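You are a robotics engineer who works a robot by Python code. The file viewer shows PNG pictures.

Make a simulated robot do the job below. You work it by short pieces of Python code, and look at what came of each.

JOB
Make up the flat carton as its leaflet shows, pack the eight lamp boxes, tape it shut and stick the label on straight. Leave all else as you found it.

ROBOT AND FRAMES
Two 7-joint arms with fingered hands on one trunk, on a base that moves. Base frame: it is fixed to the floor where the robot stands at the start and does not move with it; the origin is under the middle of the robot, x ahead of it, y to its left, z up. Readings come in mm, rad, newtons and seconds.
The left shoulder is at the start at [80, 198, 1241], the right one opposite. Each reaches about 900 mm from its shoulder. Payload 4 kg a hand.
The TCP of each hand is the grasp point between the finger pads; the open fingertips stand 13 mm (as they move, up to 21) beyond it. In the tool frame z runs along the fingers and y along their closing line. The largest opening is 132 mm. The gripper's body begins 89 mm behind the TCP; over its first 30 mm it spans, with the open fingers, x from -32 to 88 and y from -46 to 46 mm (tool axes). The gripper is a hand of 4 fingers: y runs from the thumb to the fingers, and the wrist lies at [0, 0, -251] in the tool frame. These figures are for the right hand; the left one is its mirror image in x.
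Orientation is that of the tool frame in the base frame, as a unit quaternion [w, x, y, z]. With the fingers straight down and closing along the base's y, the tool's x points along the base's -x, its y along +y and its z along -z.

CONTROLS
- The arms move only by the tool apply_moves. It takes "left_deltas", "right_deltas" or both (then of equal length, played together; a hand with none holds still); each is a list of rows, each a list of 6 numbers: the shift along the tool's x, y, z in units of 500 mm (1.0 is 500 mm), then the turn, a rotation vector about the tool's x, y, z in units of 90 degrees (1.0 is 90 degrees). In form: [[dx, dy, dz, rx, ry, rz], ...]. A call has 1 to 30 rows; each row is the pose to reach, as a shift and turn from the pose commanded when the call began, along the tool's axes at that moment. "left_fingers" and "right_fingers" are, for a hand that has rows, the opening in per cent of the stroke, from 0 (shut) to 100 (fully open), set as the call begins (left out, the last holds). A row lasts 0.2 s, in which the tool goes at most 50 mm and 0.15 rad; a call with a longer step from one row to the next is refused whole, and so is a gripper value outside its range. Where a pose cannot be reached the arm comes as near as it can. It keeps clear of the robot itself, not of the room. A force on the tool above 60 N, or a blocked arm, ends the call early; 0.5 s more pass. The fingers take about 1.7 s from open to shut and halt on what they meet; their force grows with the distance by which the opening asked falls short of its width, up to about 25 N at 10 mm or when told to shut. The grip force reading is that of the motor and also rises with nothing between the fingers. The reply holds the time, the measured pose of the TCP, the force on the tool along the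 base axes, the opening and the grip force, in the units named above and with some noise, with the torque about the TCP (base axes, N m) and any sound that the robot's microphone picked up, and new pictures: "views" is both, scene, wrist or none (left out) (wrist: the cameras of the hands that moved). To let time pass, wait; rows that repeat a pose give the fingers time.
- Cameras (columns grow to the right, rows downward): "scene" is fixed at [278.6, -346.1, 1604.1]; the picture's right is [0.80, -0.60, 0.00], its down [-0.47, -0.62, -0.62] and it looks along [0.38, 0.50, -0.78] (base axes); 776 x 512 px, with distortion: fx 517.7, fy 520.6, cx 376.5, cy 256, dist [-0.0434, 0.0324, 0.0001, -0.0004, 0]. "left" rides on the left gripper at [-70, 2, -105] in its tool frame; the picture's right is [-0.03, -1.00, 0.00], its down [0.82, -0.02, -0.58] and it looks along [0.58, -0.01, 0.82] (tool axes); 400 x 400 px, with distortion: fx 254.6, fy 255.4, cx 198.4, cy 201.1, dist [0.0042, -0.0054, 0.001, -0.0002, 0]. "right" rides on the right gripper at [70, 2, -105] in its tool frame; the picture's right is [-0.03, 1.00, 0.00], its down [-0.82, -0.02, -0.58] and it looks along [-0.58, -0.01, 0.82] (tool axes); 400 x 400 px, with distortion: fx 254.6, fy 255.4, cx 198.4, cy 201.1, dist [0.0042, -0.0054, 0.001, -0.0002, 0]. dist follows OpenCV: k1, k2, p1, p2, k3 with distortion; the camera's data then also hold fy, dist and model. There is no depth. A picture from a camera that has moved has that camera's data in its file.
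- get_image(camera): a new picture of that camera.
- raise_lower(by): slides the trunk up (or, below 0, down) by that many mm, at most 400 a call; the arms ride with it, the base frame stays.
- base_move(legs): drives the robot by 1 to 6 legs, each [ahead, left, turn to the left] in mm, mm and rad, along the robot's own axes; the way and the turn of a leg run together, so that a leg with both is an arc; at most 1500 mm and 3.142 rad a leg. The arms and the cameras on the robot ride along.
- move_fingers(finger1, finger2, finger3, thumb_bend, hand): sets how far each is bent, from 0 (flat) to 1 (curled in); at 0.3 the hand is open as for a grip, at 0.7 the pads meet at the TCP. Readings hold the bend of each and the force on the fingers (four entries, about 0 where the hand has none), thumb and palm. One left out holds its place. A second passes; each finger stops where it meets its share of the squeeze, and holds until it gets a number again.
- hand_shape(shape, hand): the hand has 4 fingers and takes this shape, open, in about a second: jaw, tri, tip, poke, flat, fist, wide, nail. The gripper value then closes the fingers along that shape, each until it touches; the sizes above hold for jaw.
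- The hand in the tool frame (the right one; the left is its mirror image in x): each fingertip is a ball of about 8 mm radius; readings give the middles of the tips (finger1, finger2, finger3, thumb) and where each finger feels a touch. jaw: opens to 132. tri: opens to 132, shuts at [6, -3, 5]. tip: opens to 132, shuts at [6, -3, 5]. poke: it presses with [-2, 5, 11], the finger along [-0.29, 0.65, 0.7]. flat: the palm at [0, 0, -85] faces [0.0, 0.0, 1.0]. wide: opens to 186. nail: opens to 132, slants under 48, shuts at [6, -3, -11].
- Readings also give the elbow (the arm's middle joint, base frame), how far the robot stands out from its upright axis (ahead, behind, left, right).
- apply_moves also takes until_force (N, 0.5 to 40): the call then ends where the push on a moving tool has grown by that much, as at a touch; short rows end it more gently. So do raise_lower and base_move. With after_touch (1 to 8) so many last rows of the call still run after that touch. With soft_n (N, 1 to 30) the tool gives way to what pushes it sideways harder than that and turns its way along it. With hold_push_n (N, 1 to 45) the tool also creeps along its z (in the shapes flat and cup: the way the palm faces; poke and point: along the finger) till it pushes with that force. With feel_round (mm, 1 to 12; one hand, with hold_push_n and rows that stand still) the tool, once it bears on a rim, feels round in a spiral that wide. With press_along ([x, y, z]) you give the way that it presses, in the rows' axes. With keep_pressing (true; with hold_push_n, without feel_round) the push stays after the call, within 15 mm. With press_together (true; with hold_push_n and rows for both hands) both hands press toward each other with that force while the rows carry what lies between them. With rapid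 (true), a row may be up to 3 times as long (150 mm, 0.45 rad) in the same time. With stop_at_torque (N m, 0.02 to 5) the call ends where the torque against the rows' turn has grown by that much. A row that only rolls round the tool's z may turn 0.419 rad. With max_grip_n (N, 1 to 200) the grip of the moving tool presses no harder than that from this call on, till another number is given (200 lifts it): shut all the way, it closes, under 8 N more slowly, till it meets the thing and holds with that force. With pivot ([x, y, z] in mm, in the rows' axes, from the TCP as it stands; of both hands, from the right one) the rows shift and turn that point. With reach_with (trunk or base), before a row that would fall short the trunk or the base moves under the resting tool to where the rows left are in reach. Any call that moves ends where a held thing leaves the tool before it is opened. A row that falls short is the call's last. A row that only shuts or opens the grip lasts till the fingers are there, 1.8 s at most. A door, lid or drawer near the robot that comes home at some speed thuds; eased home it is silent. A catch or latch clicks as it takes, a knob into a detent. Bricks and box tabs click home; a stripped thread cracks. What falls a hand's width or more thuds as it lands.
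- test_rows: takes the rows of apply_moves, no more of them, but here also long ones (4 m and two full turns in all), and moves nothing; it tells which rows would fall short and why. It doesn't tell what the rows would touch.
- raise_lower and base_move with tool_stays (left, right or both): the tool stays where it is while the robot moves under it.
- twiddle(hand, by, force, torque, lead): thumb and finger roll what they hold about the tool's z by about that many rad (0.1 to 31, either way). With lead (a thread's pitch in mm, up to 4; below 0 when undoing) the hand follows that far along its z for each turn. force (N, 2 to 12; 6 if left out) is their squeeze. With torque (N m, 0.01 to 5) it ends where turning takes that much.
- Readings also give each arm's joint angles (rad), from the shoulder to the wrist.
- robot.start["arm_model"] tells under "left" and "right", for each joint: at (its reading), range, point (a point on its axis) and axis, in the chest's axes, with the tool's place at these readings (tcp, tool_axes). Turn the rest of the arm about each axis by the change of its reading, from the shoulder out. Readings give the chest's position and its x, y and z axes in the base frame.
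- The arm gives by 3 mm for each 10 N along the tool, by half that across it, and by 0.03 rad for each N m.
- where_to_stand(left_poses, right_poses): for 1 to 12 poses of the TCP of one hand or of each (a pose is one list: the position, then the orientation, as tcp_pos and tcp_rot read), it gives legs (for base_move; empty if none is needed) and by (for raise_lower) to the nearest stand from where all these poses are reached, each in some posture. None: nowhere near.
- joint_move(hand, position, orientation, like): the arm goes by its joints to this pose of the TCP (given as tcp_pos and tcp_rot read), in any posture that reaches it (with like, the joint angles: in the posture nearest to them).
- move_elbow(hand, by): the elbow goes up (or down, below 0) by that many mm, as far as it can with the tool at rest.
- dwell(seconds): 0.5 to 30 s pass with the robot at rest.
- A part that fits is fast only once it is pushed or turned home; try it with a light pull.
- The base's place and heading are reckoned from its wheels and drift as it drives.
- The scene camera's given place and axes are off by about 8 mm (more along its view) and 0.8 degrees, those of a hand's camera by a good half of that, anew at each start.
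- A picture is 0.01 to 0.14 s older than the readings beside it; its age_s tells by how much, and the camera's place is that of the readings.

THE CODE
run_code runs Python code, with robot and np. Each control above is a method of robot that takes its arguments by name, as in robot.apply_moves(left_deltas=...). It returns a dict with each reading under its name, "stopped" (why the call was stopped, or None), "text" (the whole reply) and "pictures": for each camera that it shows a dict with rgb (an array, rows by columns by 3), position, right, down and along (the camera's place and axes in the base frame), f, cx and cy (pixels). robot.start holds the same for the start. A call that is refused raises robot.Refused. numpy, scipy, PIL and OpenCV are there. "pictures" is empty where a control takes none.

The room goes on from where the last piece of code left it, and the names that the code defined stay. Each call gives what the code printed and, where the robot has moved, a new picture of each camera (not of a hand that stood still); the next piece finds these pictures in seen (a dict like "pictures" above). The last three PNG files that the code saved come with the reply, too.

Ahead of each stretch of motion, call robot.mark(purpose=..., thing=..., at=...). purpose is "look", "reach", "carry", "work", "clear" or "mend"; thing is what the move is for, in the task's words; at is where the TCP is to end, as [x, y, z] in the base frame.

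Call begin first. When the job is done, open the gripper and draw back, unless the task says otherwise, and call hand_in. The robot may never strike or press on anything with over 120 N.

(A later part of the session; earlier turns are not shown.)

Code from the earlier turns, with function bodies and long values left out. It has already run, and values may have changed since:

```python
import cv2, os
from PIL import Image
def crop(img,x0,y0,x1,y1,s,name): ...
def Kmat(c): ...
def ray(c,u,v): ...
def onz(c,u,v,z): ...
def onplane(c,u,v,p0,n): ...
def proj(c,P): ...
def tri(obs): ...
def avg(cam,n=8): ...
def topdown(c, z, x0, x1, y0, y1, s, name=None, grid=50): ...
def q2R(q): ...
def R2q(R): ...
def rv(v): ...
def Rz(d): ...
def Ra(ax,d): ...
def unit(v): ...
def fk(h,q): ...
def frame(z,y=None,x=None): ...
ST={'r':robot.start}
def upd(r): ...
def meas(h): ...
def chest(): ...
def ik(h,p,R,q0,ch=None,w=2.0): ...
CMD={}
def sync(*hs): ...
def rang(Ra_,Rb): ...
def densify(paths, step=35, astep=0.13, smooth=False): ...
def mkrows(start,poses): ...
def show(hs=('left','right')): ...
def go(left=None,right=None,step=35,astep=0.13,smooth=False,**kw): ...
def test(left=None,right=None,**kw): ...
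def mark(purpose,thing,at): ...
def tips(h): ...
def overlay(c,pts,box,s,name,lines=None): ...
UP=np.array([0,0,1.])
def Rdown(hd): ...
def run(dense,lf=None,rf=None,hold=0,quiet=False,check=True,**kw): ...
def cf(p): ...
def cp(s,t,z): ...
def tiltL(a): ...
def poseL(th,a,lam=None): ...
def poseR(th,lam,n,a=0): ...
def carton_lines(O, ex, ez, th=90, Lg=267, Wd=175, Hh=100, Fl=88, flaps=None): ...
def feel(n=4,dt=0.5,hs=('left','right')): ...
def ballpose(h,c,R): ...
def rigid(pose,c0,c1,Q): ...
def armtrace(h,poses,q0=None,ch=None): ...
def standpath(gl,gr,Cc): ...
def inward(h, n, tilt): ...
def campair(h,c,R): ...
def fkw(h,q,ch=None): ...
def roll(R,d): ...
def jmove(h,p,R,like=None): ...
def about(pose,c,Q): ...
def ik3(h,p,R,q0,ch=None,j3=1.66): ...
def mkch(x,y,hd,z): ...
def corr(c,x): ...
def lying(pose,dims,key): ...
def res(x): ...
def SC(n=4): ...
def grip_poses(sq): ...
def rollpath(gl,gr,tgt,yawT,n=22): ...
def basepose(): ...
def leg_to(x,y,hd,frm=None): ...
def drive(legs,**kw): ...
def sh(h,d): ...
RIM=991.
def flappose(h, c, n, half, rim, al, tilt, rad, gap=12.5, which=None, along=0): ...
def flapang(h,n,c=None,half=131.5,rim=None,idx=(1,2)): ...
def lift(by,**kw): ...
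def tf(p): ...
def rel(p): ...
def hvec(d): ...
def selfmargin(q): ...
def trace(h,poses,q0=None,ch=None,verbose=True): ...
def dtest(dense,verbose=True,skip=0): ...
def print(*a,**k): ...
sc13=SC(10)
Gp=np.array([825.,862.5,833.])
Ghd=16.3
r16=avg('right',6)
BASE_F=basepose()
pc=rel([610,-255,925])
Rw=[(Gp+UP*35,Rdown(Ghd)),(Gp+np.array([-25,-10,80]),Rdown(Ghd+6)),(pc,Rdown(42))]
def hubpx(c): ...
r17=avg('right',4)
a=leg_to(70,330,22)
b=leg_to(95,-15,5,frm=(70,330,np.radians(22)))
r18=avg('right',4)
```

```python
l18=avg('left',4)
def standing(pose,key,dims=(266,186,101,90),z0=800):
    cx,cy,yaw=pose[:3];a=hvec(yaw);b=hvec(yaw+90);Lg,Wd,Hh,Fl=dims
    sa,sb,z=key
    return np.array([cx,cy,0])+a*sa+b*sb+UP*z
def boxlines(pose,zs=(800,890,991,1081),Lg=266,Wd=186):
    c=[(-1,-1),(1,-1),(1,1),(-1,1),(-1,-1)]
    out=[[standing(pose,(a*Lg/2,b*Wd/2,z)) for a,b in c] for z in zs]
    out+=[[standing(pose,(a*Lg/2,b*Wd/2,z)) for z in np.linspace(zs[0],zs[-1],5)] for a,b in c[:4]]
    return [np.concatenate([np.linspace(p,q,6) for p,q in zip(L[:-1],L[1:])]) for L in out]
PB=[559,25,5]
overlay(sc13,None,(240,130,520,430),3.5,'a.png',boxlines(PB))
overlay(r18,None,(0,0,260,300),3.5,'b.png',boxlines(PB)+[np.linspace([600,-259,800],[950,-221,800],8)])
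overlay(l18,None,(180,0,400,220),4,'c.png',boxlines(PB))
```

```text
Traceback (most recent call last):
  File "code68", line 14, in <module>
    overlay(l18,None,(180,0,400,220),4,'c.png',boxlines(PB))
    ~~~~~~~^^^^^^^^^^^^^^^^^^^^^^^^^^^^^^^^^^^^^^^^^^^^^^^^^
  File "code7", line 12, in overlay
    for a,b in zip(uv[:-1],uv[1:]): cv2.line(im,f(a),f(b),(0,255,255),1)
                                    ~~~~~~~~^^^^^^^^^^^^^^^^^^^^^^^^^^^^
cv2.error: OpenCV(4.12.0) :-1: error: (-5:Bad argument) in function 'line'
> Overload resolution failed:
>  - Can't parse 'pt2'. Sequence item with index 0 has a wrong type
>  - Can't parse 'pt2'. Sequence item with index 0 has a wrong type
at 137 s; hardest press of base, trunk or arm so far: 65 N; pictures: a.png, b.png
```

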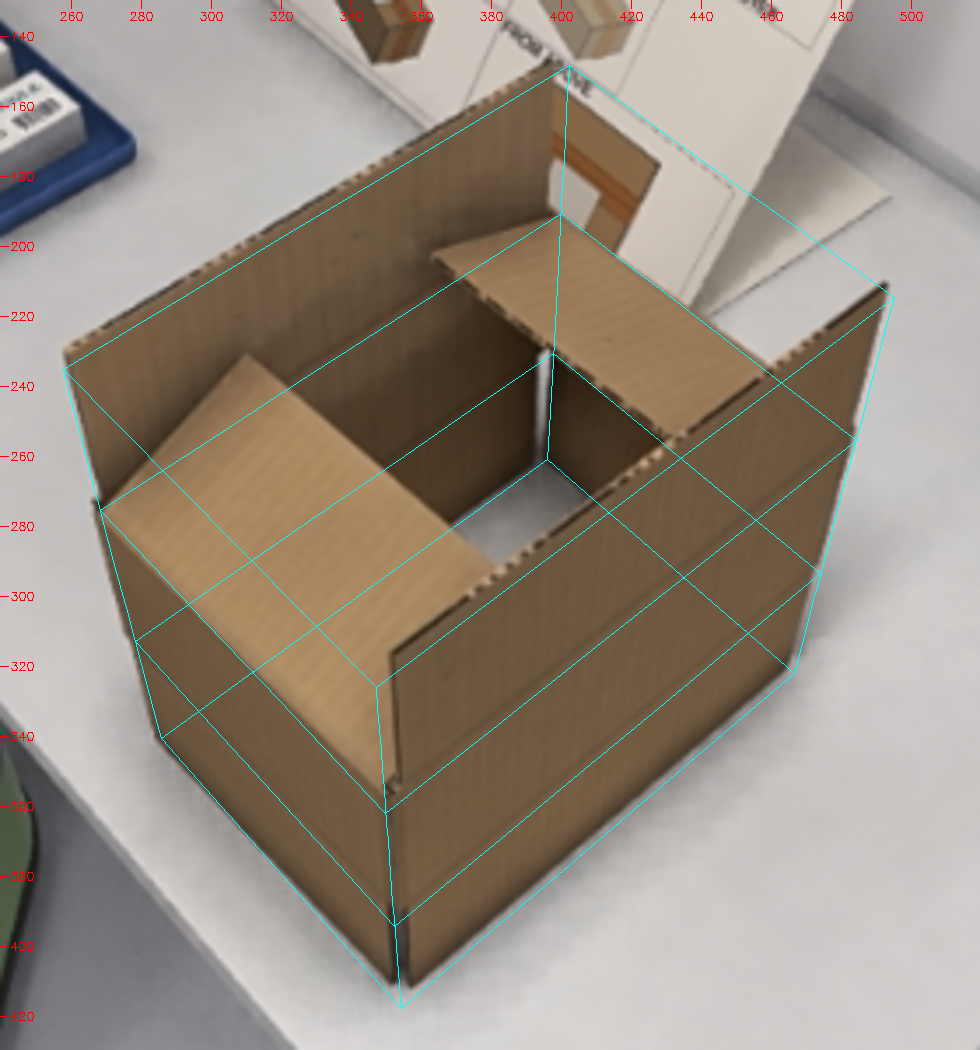

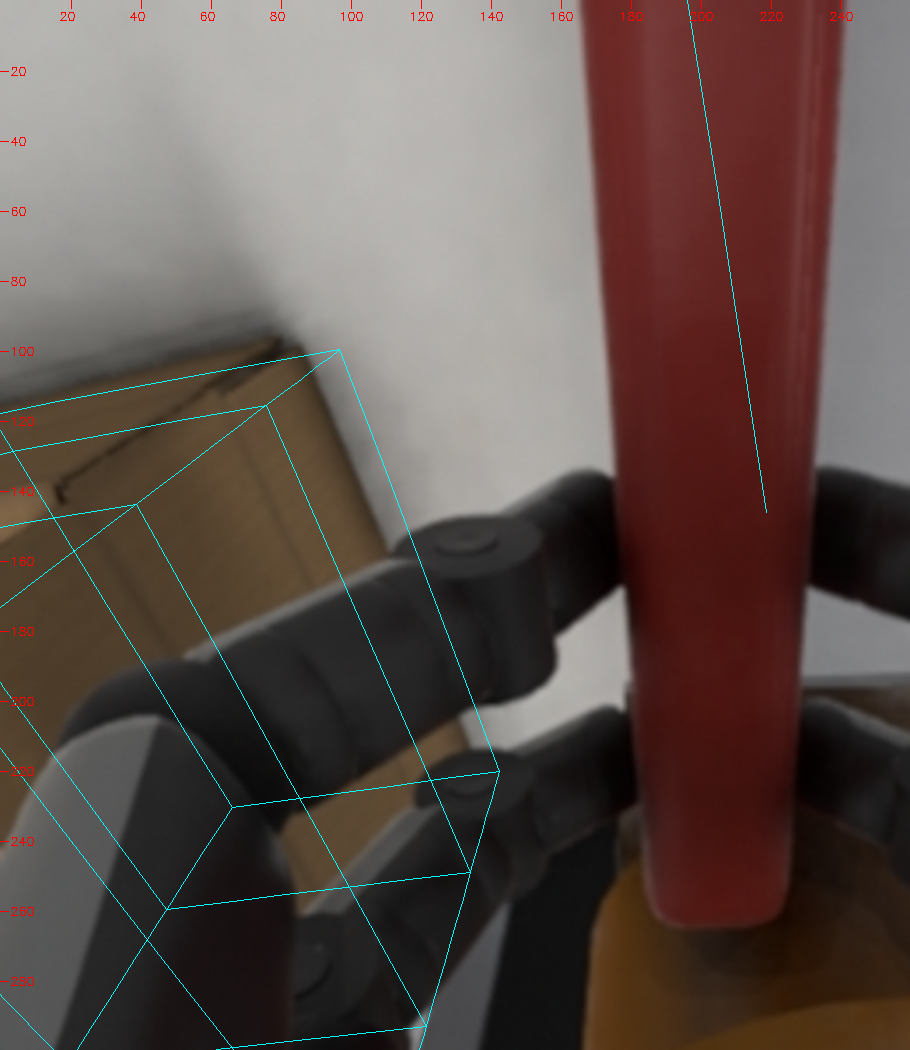

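```python
def overlay(c,pts,box,s,name,lines=None):
    x0,y0,x1,y1=box
    im=np.array(Image.fromarray(c['rgb'][y0:y1,x0:x1]).resize((int((x1-x0)*s),int((y1-y0)*s)),Image.BICUBIC))
    f=lambda uv:(int(np.clip((uv[0]-x0+.5)*s,-1e4,1e4)),int(np.clip((uv[1]-y0+.5)*s,-1e4,1e4)))
    def vis(P):
        Q=np.atleast_2d(np.array(P,float))-np.array(c['position']);Z=Q@np.array(c['along']);return (Z>5)&(np.linalg.norm(Q,axis=1)<2.2*Z)
    if pts is not None and len(pts):
        for uv,v in zip(proj(c,pts),vis(pts)):
            if v:cv2.circle(im,f(uv),3,(255,0,255),-1)
    for L in lines or []:
        uv=proj(c,L);v=vis(L)
        for i in range(len(uv)-1):
            if v[i] and v[i+1]: cv2.line(im,f(uv[i]),f(uv[i+1]),(0,255,255),1)
    st=10 if s>=5 else (20 if s>=2.5 else 50)
    for u in range((x0//st+1)*st,x1,st):
        q=f((u,y0))[0];cv2.line(im,(q,0),(q,8),(255,0,0),1);cv2.putText(im,str(u),(q-12,20),0,0.4,(255,0,0),1)
    for v in range((y0//st+1)*st,y1,st):
        q=f((x0,v))[1];cv2.line(im,(0,q),(8,q),(255,0,0),1);cv2.putText(im,str(v),(10,q+4),0,0.4,(255,0,0),1)
    Image.fromarray(im).save(name)
    return im
lift(-70)
Cb=np.array([562,44,0.]);h1=hvec(5);h2=hvec(95)
RLh=Rdown(-85)
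Lw=[(np.array([545,0,1135.]),Ra(h2,-14)@Rdown(-60)),(Cb+h2*40+UP*1112,Ra(h2,-8)@RLh),(Cb+h2*42+UP*1105,Ra(h2,-6)@RLh)]
STG=np.array([702,-134,833.]);SHD=9
Rw=[(np.array([715,-185,990.]),Rdown(2)),(STG+[0,-8,62],Rdown(7)),(STG+UP*24,Rdown(SHD))]
trace('left',Lw);trace('right',Rw+[(STG,Rdown(SHD))])
r=go(Lw,Rw,step=30,smooth=True,lf=100)
```

```text
chest [  92.6  -24.9 1346. ] None
left q [ -59  -30  166   97  113 -286  -91] err 10 0.05 m 0.80 elbow [ 262.  118. 1185.] wrist [ 478.   -3. 1368.] wloc [386.  -8.  23.]
left q [ -34  -36  166   97  124 -286 -153] err 14 0.07 m 0.65 elbow [ 265.  149. 1179.] wrist [ 514.   83. 1347.] wloc [428.  75.   2.]
left q [ -32  -34  166   92  126 -286 -153] err 15 0.07 m 0.66 elbow [ 268.  150. 1181.] wrist [ 522.   86. 1340.] wloc [437.  77.  -5.]
right q [   2   36  131    3   71 -209  231] err 0 0.00 m 0.95 elbow [ 408. -203. 1239.] wrist [ 715. -185. 1241.] wloc [ 608. -208. -103.]
right q [  -7   29  118    3   57 -181  216] err 0 0.00 m 0.89 elbow [ 403. -185. 1203.] wrist [ 702. -142. 1146.] wloc [ 599. -164. -198.]
right q [  -8   33  105    3   52 -170  209] err 0 0.00 m 0.93 elbow [ 410. -181. 1191.] wrist [ 702. -134. 1108.] wloc [ 600. -156. -236.]
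right q [  -8   36   97    3   49 -163  206] err 0 0.00 m 0.96 elbow [ 415. -180. 1183.] wrist [ 702. -134. 1084.] wloc [ 600. -156. -260.]
TEST: left hand would fall short: row 4, 5, 6, 7, 8, 9, 10 (row 4: joint 3, 6 at its end (1 is at the shoulder); short by 13.0 mm and 0.087 rad; the last pose is in reach with the trunk moved by 50.0 mm; with reach_with the robot looks for a place from which the rows are in reach)
left fingertips at the last pose, as now bent (base frame): [[524.0, 101.0, 1096.0], [527.0, 65.0, 1096.0], [594.0, 71.0, 1103.0], [591.0, 107.0, 1103.0]]
right fingertips at the last pose, as now bent (base frame): [[722.0, -149.0, 852.0], [687.0, -154.0, 852.0], [682.0, -123.0, 853.0], [718.0, -117.0, 852.0]]
Traceback (most recent call last):
  File "code69", line 28, in <module>
    r=go(Lw,Rw,step=30,smooth=True,lf=100)
  File "code6", line 67, in go
    return run(densify(paths,step,astep,smooth),**kw)
  File "code11", line 10, in run
    if check and not dtest(dense): raise RuntimeError('not run')
                                   ^^^^^^^^^^^^^^^^^^^^^^^^^^^^^
RuntimeError: not run
at 138 s; hardest press of base, trunk or arm so far: 65 N; pictures: scene, right, left
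```

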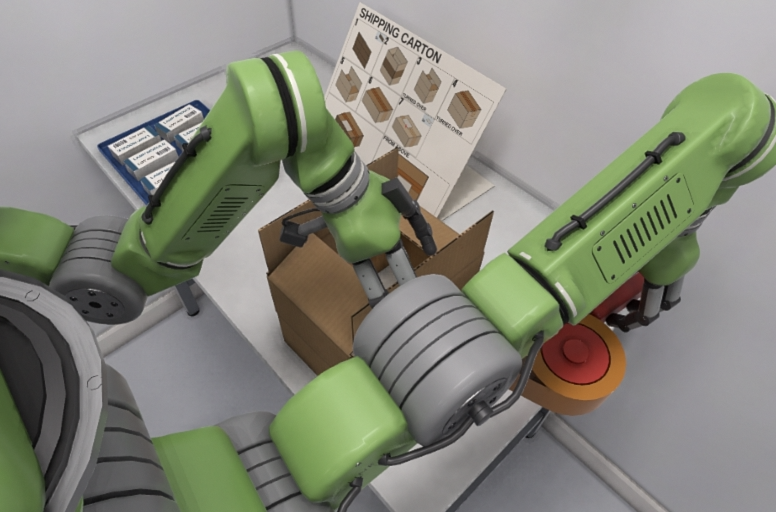

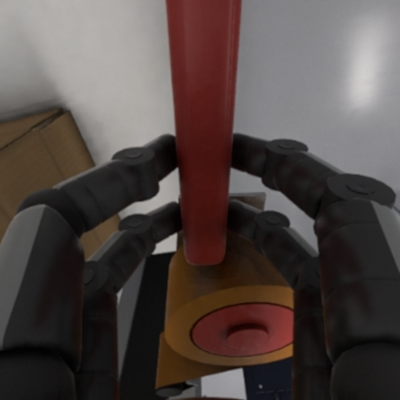

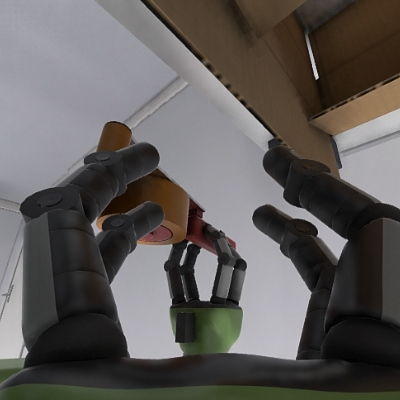

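```python
Lw=[(np.array([545,-10,1130.]),Ra(h2,-24)@Rdown(-58)),(Cb+h2*30+UP*1120,Ra(h2,-20)@RLh),(Cb+h2*42+UP*1108,Ra(h2,-17)@RLh)]
r=go(Lw,Rw,step=30,smooth=True,lf=100)
l19=avg('left',5);r19=avg('right',5);PB=[562,44,5]
overlay(l19,None,(0,0,400,400),2.6,'a.png',boxlines(PB));overlay(r19,None,(0,0,400,400),2.6,'b.png',boxlines(PB)+[np.linspace([450,-258,800],[950,-204,800],18)])
```

```text
left p [ 560.7   86.2 1107.5] err [ 2.4  0.4 -0.5] z [ 29.   2. -96.] x [   9. -100.    1.] F [0.5, -1.1, 0.3] M [0.01, 0.02, 0.02] open 131.8 ff [0.0, 0.1, 0.0, 0.1, 0.0, 0.0] q [-0.37, -0.42, 1.61, 1.16, 1.19, -2.88, -1.52]
right p [ 701.9 -136.5  856.4] err [-0.1 -2.5 -0.6] z [   0.    0. -100.] x [99. 15.  0.] F [-0.3, -0.4, -4.5] M [0.19, -0.37, 0.02] open 17.0 ff [23.3, 21.8, 20.2, 0.0, 24.9, 0.0] q [-0.07, 0.3, 0.77, 0.55, 0.64, -1.97, 2.21]
t 141.5 stopped None
at 141 s; hardest press of base, trunk or arm so far: 65 N; pictures: scene, right, left, a.png, b.png
```

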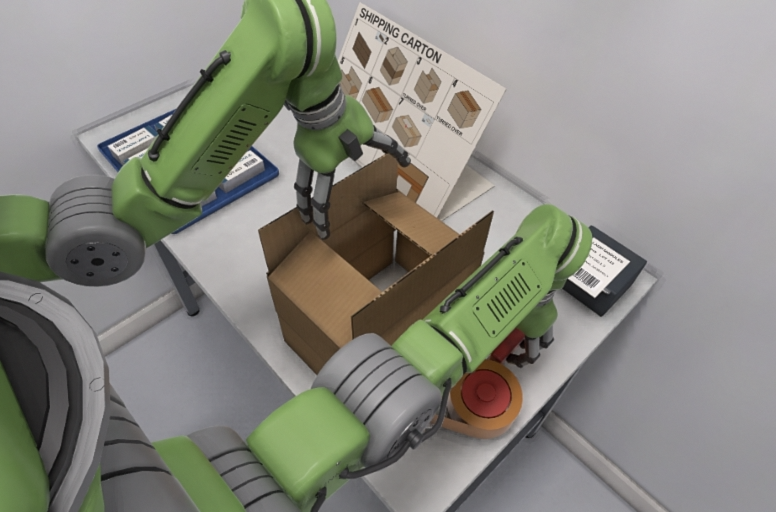

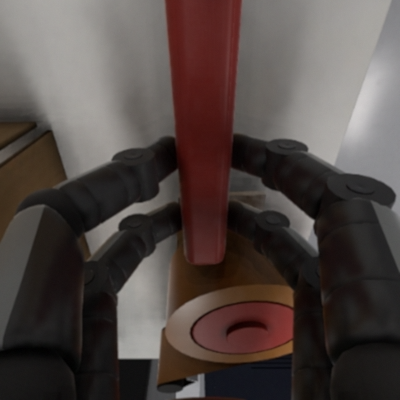

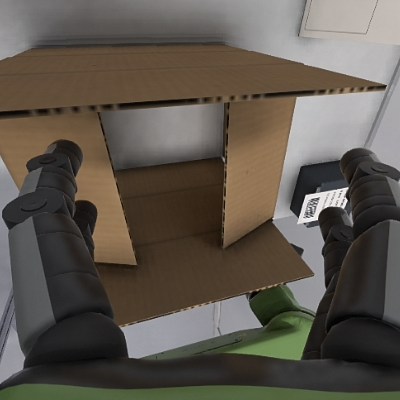

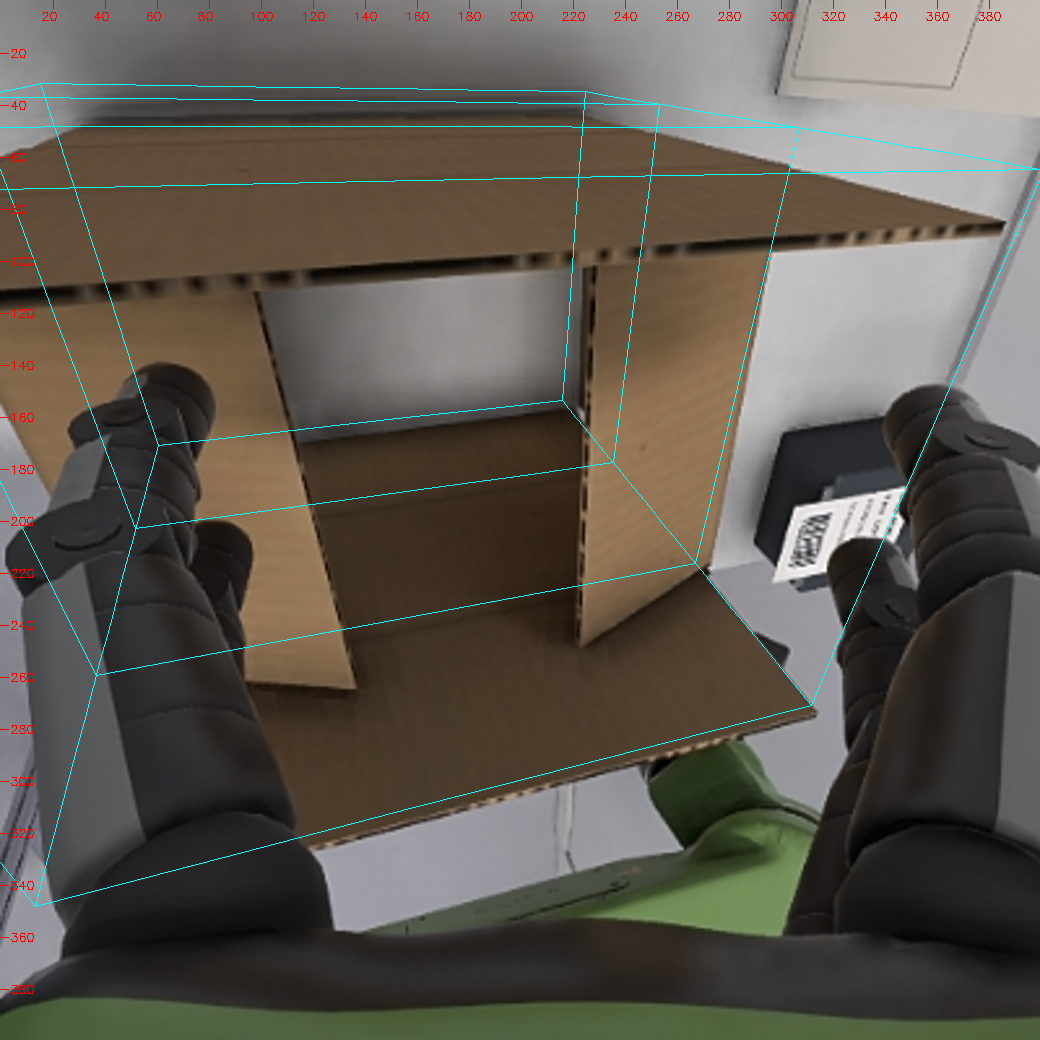

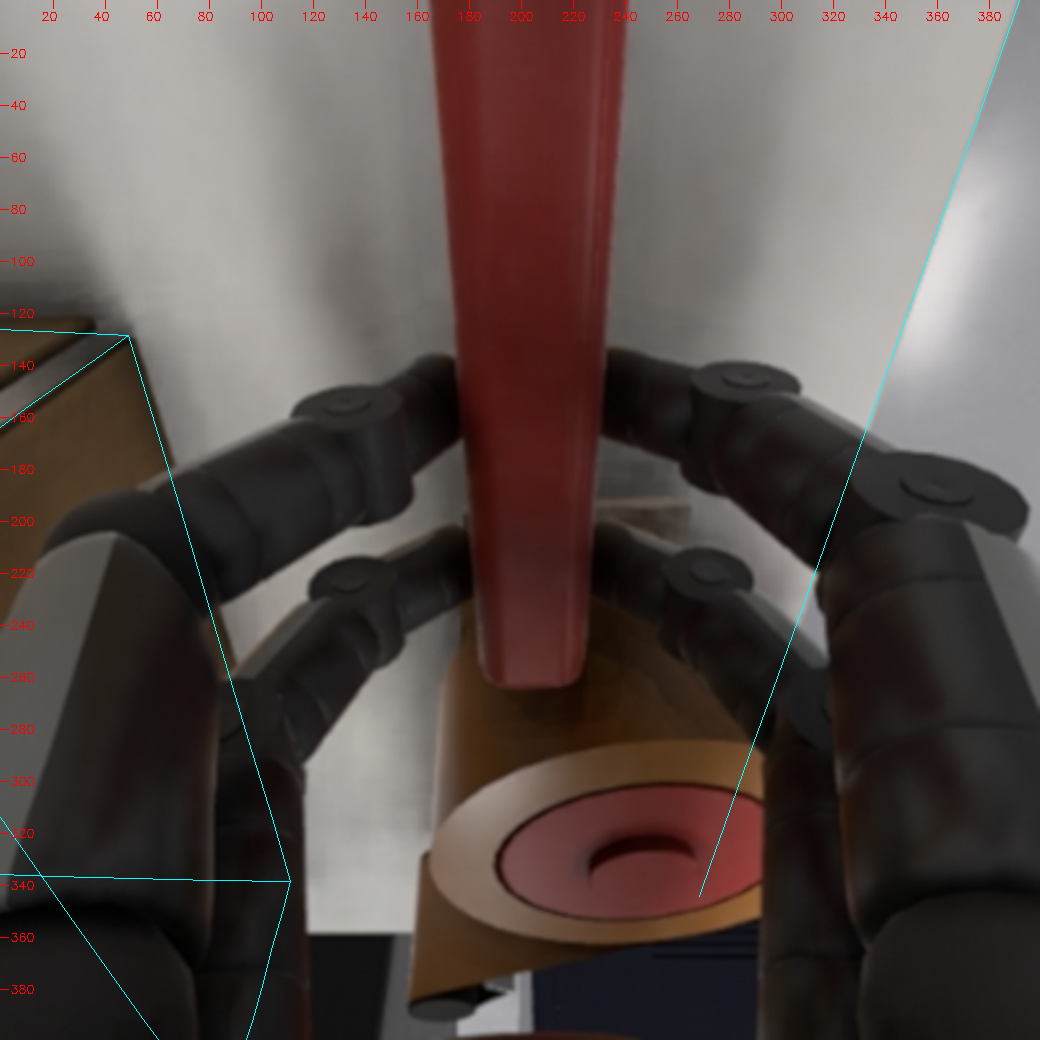

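```python
mark('carry','tape dispenser, to lie ready beside the carton',STG)
r=go(None,[(STG+UP*0.5,Rdown(SHD))],step=8,hold=1)
def bf(p,c=None): p=np.array(p)-(np.array([559,25,0]) if c is None else c);return np.array([p@h1,p@h2,p[2]])
for n,(u,v,z) in dict(LtopFar=(396.5,147.5,1081),RtopFar=(493,211,1081),LtopNear=(258,230,1081),RtopNear=(351.5,316,1081),RbotNear=(357,411.5,800),RbotFar=(465,320,800),NbotLeft=(285,341,800),NbotRight=(352.5,410.5,800),rimNL=(266.5,272.5,991),rimNR=(353,356,991)).items(): print(n,bf(onz(sc13,u,v,z)))
for n,(u,v,z) in dict(LtopFar=(386,86,1081),Ltop=(100,108.5,1081),RtopFar=(314,274,1081),Rtop=(130,324,1081),hingeFR=(272,219,991),LbotFar=(222,44,800),LbotNear=(32,46,800),RbotIn=(170,163,800)).items(): print('l19',n,bf(onz(l19,u,v,z),Cb))
print('r19',bf(onz(r19,50,129,800),Cb),bf(onz(r19,36,122,800),Cb),bf(onz(r19,90,250,800),Cb))
```

```text
right p [ 702.3 -134.5  834.3] err [ 0.3 -0.5  0.8] z [  -1.   -0. -100.] x [99. 16. -1.] F [0.1, -0.1, -1.4] M [0.04, 0.06, 0.02] open 16.9 ff [22.0, 24.5, 22.9, 0.0, 23.8, 0.0] q [-0.08, 0.34, 0.69, 0.52, 0.61, -1.9, 2.18]
t 142.5 stopped None
LtopFar [ 127.8  100.2 1081. ]
RtopFar [ 136.   -86.9 1081. ]
LtopNear [-127.5  100.2 1081. ]
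RtopNear [-120.4  -86.2 1081. ]
RbotNear [-122.9  -88.3  800. ]
RbotFar [133.9 -88.7 800. ]
NbotLeft [-134.3   92.9  800. ]
NbotRight [-127.2  -82.2  800. ]
rimNL [-131.8   99.3  991. ]
rimNR [-124.3  -89.3  991. ]
l19 LtopFar [ 128.1   81.4 1081. ]
l19 Ltop [ -39.    77.3 1081. ]
l19 RtopFar [ 138.5 -100.1 1081. ]
l19 Rtop [ -48.2 -102.2 1081. ]
l19 hingeFR [141.5 -99.3 991. ]
l19 LbotFar [129.8  81.7 800. ]
l19 LbotNear [-119.7   78.5  800. ]
l19 RbotIn [  45.4 -101.5  800. ]
r19 [132.7 -93.6 800. ] [137. -86. 800.] [ 22.3 -97.5 800. ]
at 143 s; hardest press of base, trunk or arm so far: 65 N; pictures: scene, right
```

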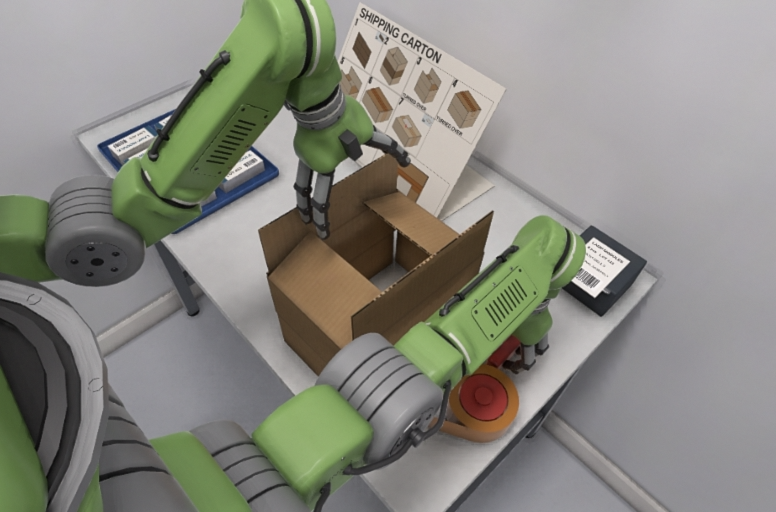

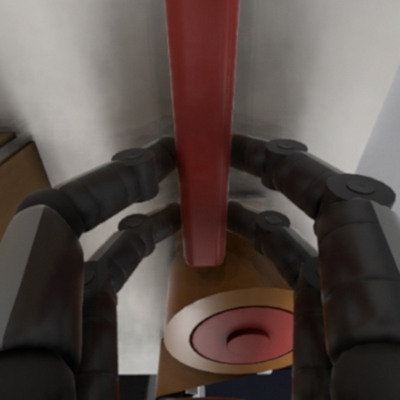

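```python
Cb=np.array([565,40,0.]);h1=hvec(6);h2=hvec(96);RLh=Rdown(-84)
STGP=meas('right')
mark('clear','tape dispenser',STG+UP*70)
go(None,[CMD['right']],rf=42,hold=2,check=False,quiet=True)
e=flappose('right',Cb,h2,91.5,RIM,0,62,72,gap=26,along=-55)
print(bf(e[0],Cb))
Rw=[(STG+UP*55,Rdown(SHD)),(np.array([670,-140,975.]),inward('right',hvec(50),30)),e]
Lw=[(Cb+h2*42+UP*1075,Ra(h2,-8)@RLh),(Cb+h2*42+UP*1040,RLh),(Cb+h2*42+UP*1004,RLh)]
mark('work','short flaps of the bottom: hold them down',Lw[-1][0])
r=go(Lw,Rw,step=30,astep=0.14,smooth=True,hold=1)
l20=avg('left',4);r20=avg('right',4);PB=[Cb[0],Cb[1],6]
overlay(l20,None,(0,0,400,400),2.4,'a.png',boxlines(PB));overlay(r20,None,(0,0,400,400),2.4,'b.png',boxlines(PB))
```

```text
[  55.  -130.4 1049.5]
left p [ 559.5   81.5 1004.1] err [-1.1 -0.3  0.1] z [   0.   -1. -100.] x [ 10. -99.   1.] F [-0.2, 0.8, 2.2] M [0.0, 0.01, 0.03] open 131.8 ff [0.6, 0.3, 0.7, 0.0, 0.7, 0.1] q [-0.31, -0.27, 1.48, 0.82, 1.18, -2.73, -1.62]
right p [ 635.2  -83.1 1049.5] err [1.9 0.8 0. ] z [ -9.  88. -47.] x [-5. 47. 88.] F [-0.3, 0.5, -0.7] M [-0.03, -0.01, 0.04] open 55.5 ff [0.1, 0.1, 0.1, 0.0, 0.1, 0.0] q [0.27, 0.04, 1.1, 0.66, 2.11, -2.5, 1.04]
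t 148.9 stopped None
at 149 s; hardest press of base, trunk or arm so far: 65 N; pictures: scene, right, left, a.png, b.png
```

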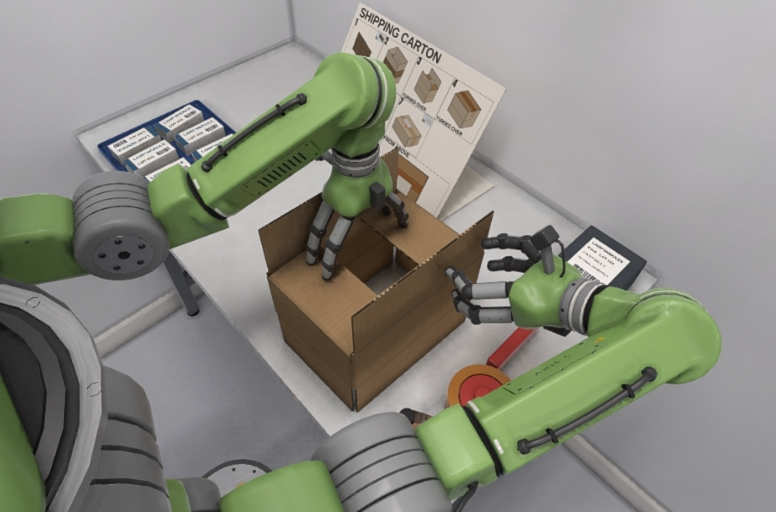

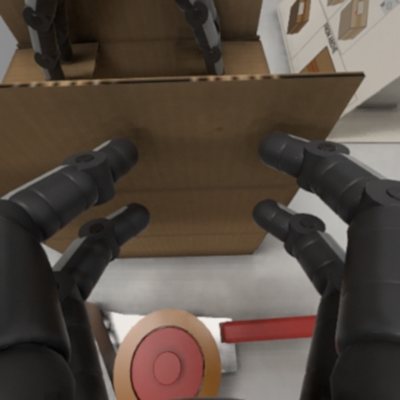

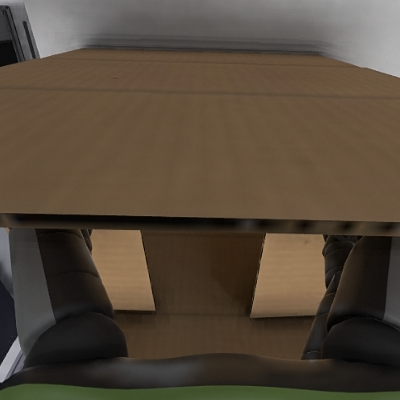

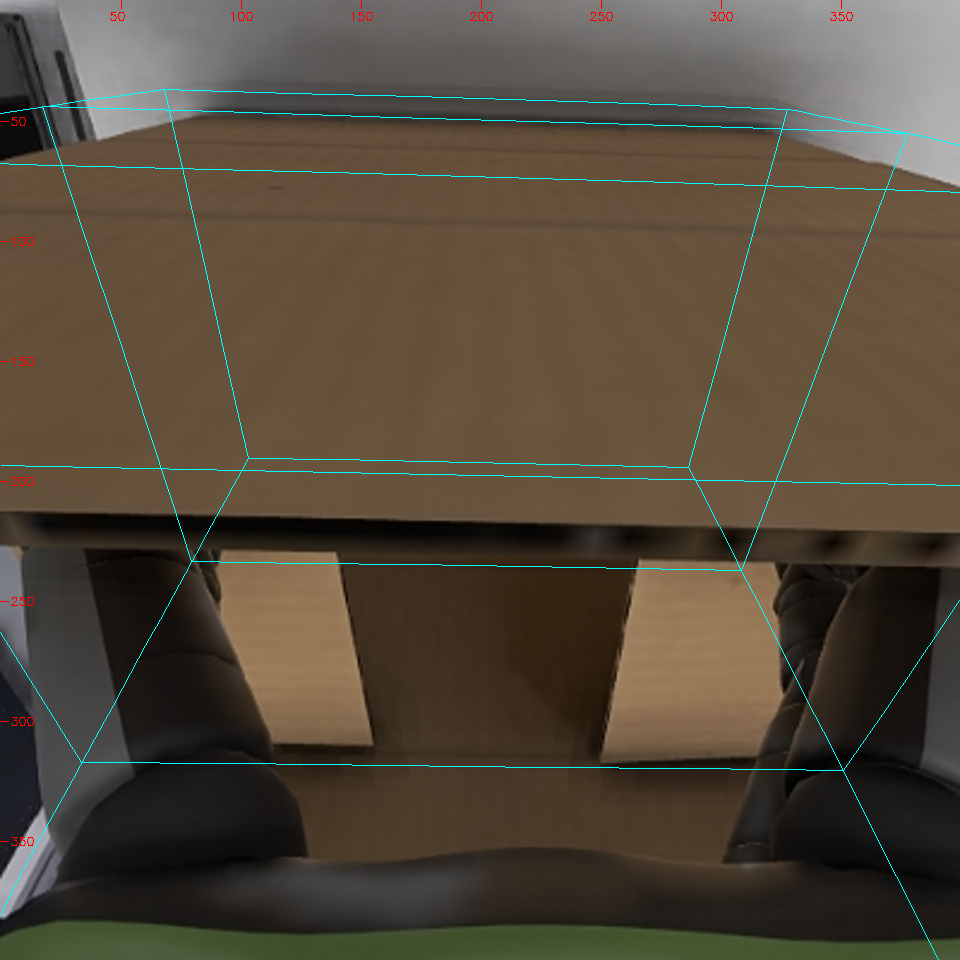

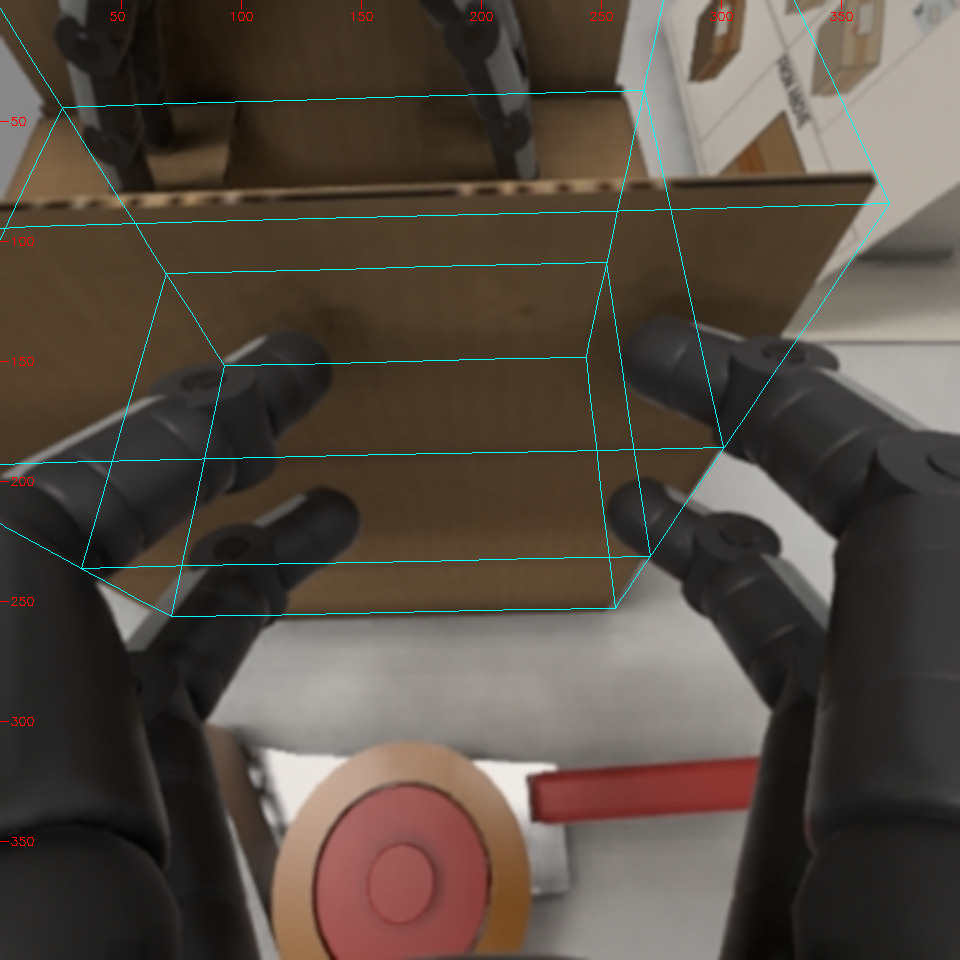

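```python
steps=[(0,62,72),(15,61,74),(30,58,78),(45,52,47),(60,48,52),(75,46,57),(86,45,60)]
Rw=[flappose('right',Cb,h2,91.5,RIM+1,*s,along=-55) for s in steps]
mark('work','right long flap of the bottom: fold it down',Rw[-1][0])
r=go(None,Rw,step=12,astep=0.1,smooth=True,hold=1)
print(tips('right')[[1,2]],ST['r']['left_finger forces'])
```

```text
right p [ 622.3   22.3 1024.1] err [ 0.2 -0.3 -0.8] z [ -7.  70. -71.] x [-7. 70. 71.] F [0.8, -2.8, 0.4] M [0.0, 0.04, 0.08] open 55.7 ff [0.1, 0.0, 0.1, 0.0, 2.4, 0.0] q [-0.05, -0.03, 1.12, 0.84, 1.64, -2.27, 1.1]
t 151.5 stopped None
[[ 659.2   16.6 1008.1]
 [ 588.7   10.2 1007.9]] [1.2, 0.2, 0.4, 0.0, 0.5, 0.0]
at 151 s; hardest press of base, trunk or arm so far: 65 N; pictures: scene, right
```

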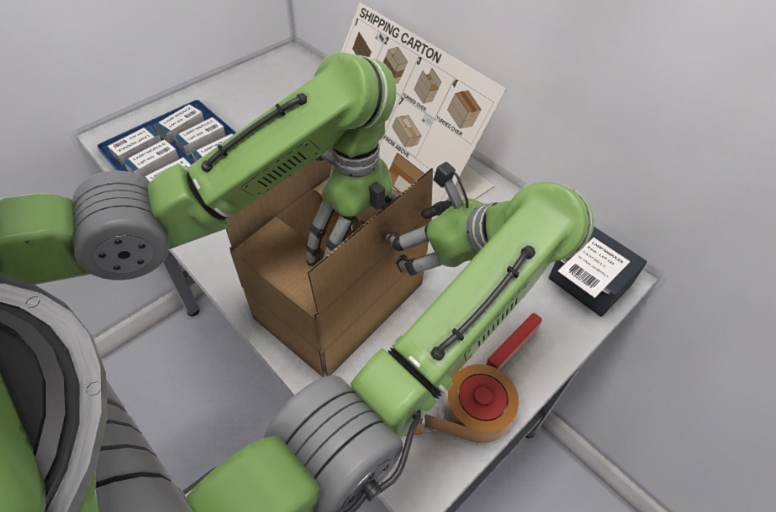

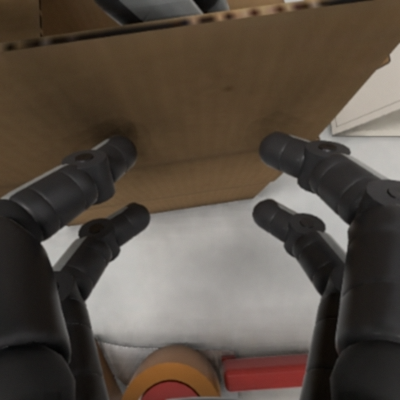

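```python
sc21=SC(6);l21=avg('left',4);r21=avg('right',4)
overlay(sc21,None,(210,130,480,400),4.2,'a.png');overlay(l21,None,(0,0,400,400),2.4,'b.png');overlay(r21,None,(0,0,400,400),2.4,'c.png')
print(ST['r'].get('left_touch'),ST['r'].get('right_touch'))
```

```text
[[-17.7, 73.5, 12.8], None, [17.9, -73.4, 12.0], [-18.2, -73.8, 12.9]] [None, None, None, [23.8, -39.9, 13.4]]
at 151 s; hardest press of base, trunk or arm so far: 65 N; pictures: a.png, b.png, c.png
```

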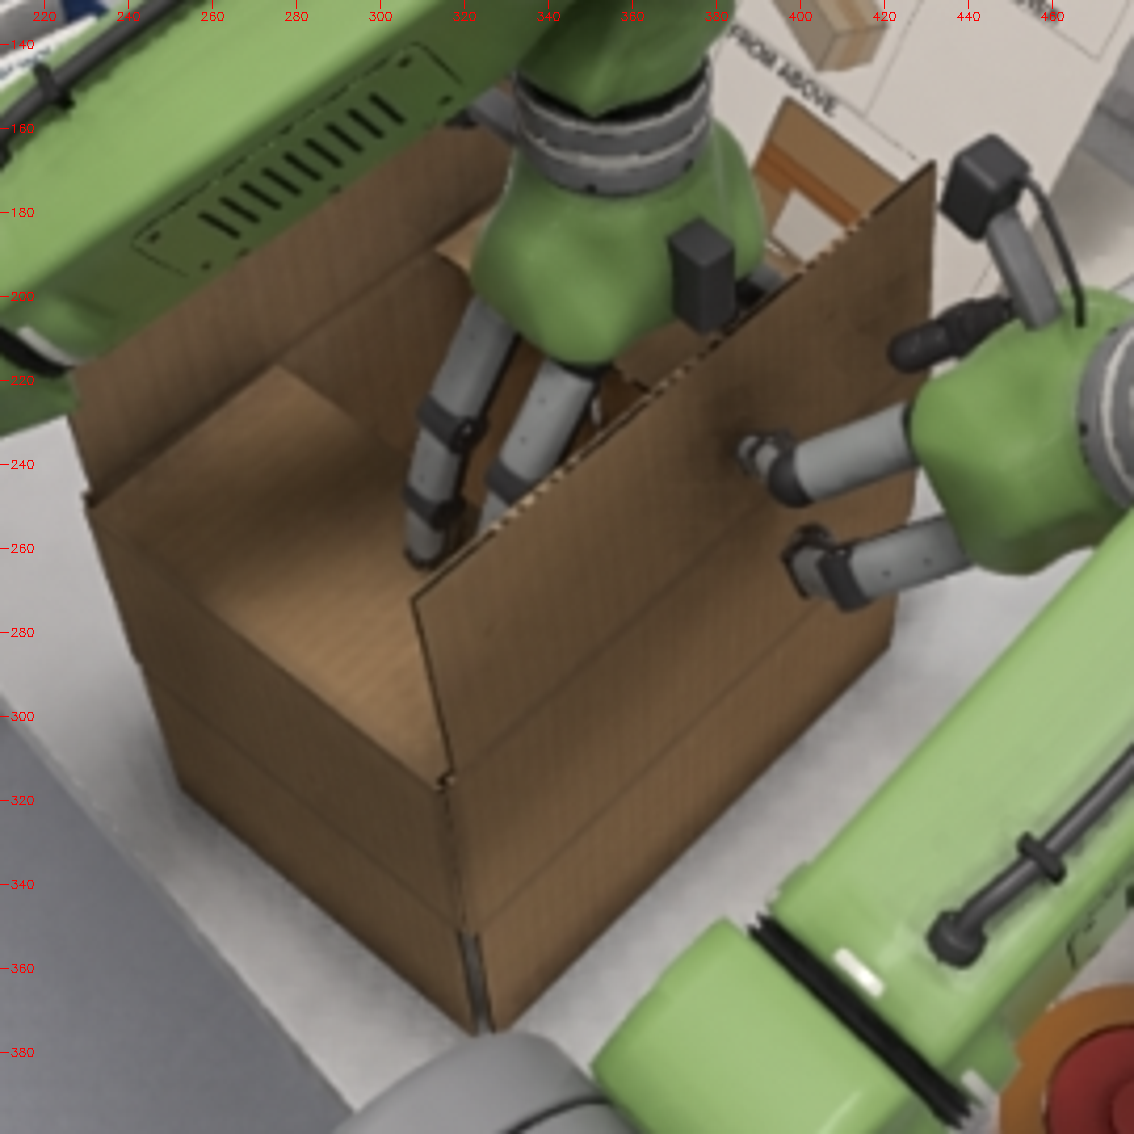

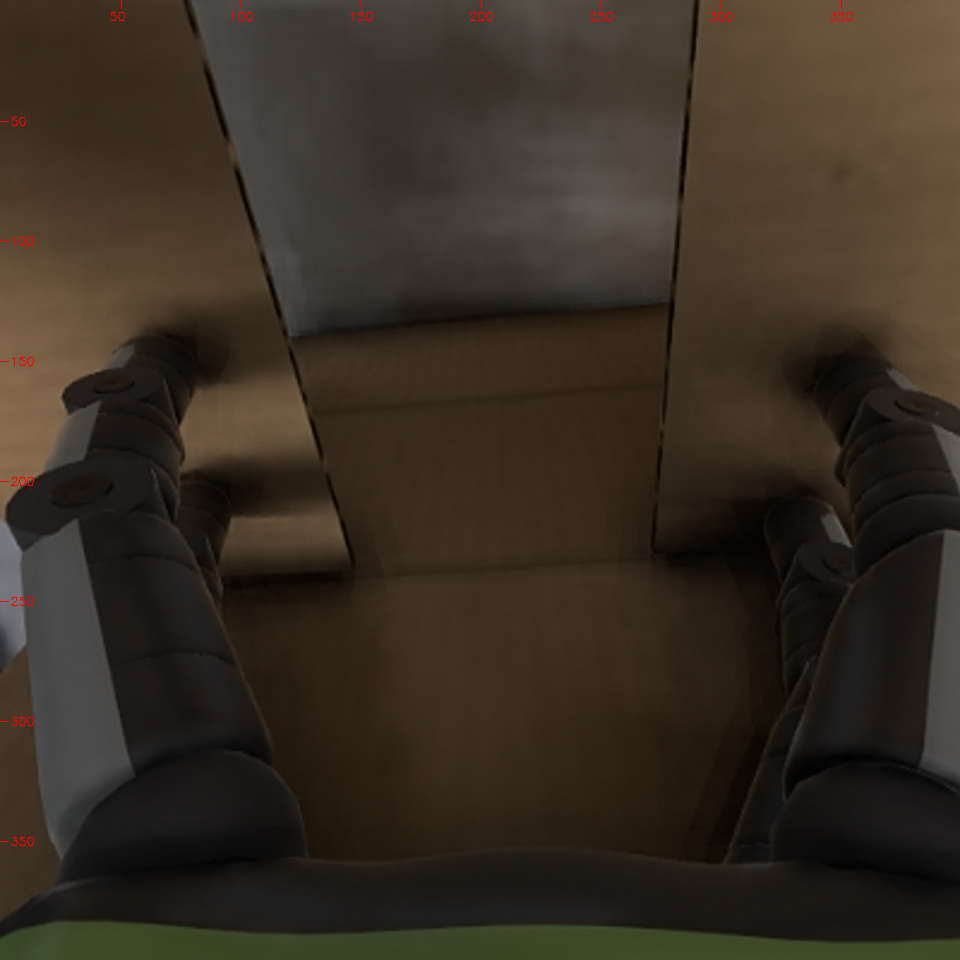

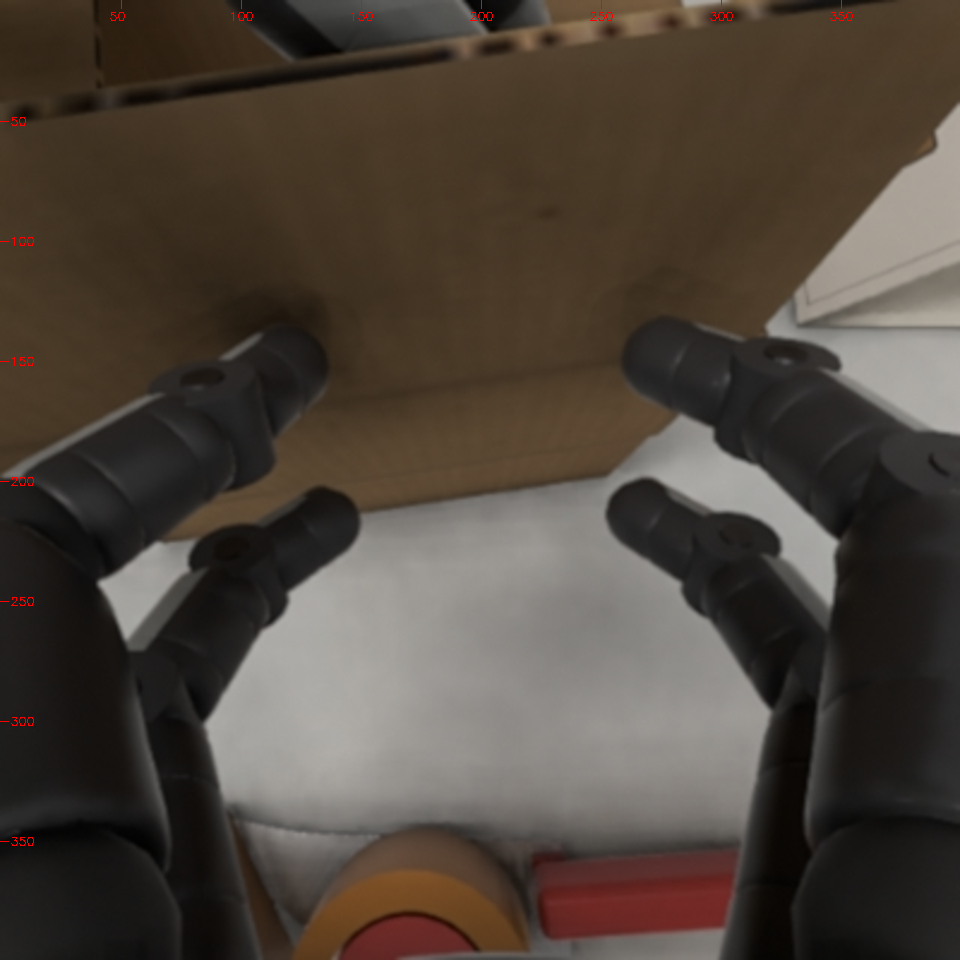

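```python
pk=dict(rimNL=(229.5,247,991),rimNR=(316.5,315.5,991),RbotNear=(327.5,375.5,800),RbotFar=(421.5,283.5,800),NbotLeft=(253,317.5,800),NbotRight=(323,375.5,800),RtopNear=(307.5,272,1080),RtopFar=(432,167.5,1080))
Pk={k:onz(sc21,*v) for k,v in pk.items()};print(Pk)
d=Pk['RbotFar']-Pk['RbotNear'];print(np.degrees(np.arctan2(d[1],d[0])));d=Pk['rimNL']-Pk['rimNR'];print(np.degrees(np.arctan2(d[1],d[0])),np.linalg.norm(d))
print('right cam bottom edge',onz(r21,70,225,800),onz(r21,253,197.5,800),'crease',onz(r21,140,169,991),onz(r21,255,152,991),'far rim',onz(r21,319,137,991))
print('left cam gap',[onz(l21,u,v,989) for u,v in((147,238),(272,230),(80,0),(290,0))])
print(tips('right')[3],tips('left'))
```

```text
{'rimNL': array([397.3, 189.1, 991. ]), 'rimNR': array([438.2,   6.1, 991. ]), 'RbotNear': array([440.9,   6.7, 800. ]), 'RbotFar': array([688.8,  57.4, 800. ]), 'NbotLeft': array([395., 182., 800.]), 'NbotRight': array([434.8,  11.2, 800. ]), 'RtopNear': array([ 439.6,   15.2, 1080. ]), 'RtopFar': array([ 692.7,   69.2, 1080. ])}
11.560381556746083
102.58648555668978 187.4848599093186
right cam bottom edge [440.4   9.7 800. ] [688.6  69.  800. ] crease [580.9  42.5 991. ] [653.6  59.8 991. ] far rim [694.3  73.3 991. ]
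left cam gap [array([534. ,  33.9, 989. ]), array([611.2,  50.8, 989. ]), array([507.9, 150.8, 989. ]), array([584.3, 160.9, 989. ])]
[ 584.1   35.7 1034.1] [[483.7  92.3 998. ]
 [488.1  57.1 999.6]
 [635.4  71.9 998.3]
 [630.9 107.4 999.2]]
at 151 s; hardest press of base, trunk or arm so far: 65 N; pictures: none, as the robot has not moved
```

```python
Cb=np.array([547,134,0.]);h1=hvec(13);h2=hvec(103);RLh=Rdown(-77)
mark('mend','carton slid: hold the short flaps harder',Cb+h2*40+UP*985)
e=flappose('right',Cb,h2,91.5,RIM,0,62,82,gap=24,along=-5)
pL=CMD['left'][0]
r=go([(pL+UP*28+h2*5,CMD['left'][1]),(Cb+h2*38+UP*1038,RLh)],[(CMD['right'][0]-h2*18+UP*10,CMD['right'][1]),e],step=28,smooth=True,quiet=True)
r=upd(robot.hand_shape(shape='wide',hand='left'));print(r['left_fingertips'],r['left_bend'])
l22=avg('left',4);r22=avg('right',4);PB=[Cb[0],Cb[1],13]
overlay(l22,None,(0,0,400,400),2.4,'a.png',boxlines(PB));overlay(r22,None,(0,0,400,400),2.4,'b.png',boxlines(PB));show()
```

```text
TEST: left hand would fall short: row 5 (row 5: joint 3, 6 at its end (1 is at the shoulder); short by 35.0 mm and 0.035 rad; the last pose is in reach with the trunk moved by 50.0 mm; with reach_with the robot looks for a place from which the rows are in reach)
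left fingertips at the last pose, as now bent (base frame): [[462.0, 172.0, 1031.0], [471.0, 137.0, 1032.0], [615.0, 170.0, 1032.0], [607.0, 205.0, 1032.0]]
right fingertips at the last pose, as now bent (base frame): [[612.0, 31.0, 1073.0], [616.0, 14.0, 1041.0], [547.0, -2.0, 1041.0], [542.0, 15.0, 1074.0]]
Traceback (most recent call last):
  File "code76", line 5, in <module>
    r=go([(pL+UP*28+h2*5,CMD['left'][1]),(Cb+h2*38+UP*1038,RLh)],[(CMD['right'][0]-h2*18+UP*10,CMD['right'][1]),e],step=28,smooth=True,quiet=True)
  File "code6", line 67, in go
    return run(densify(paths,step,astep,smooth),**kw)
  File "code11", line 10, in run
    if check and not dtest(dense): raise RuntimeError('not run')
                                   ^^^^^^^^^^^^^^^^^^^^^^^^^^^^^
RuntimeError: not run
at 151 s; hardest press of base, trunk or arm so far: 65 N; pictures: scene
```

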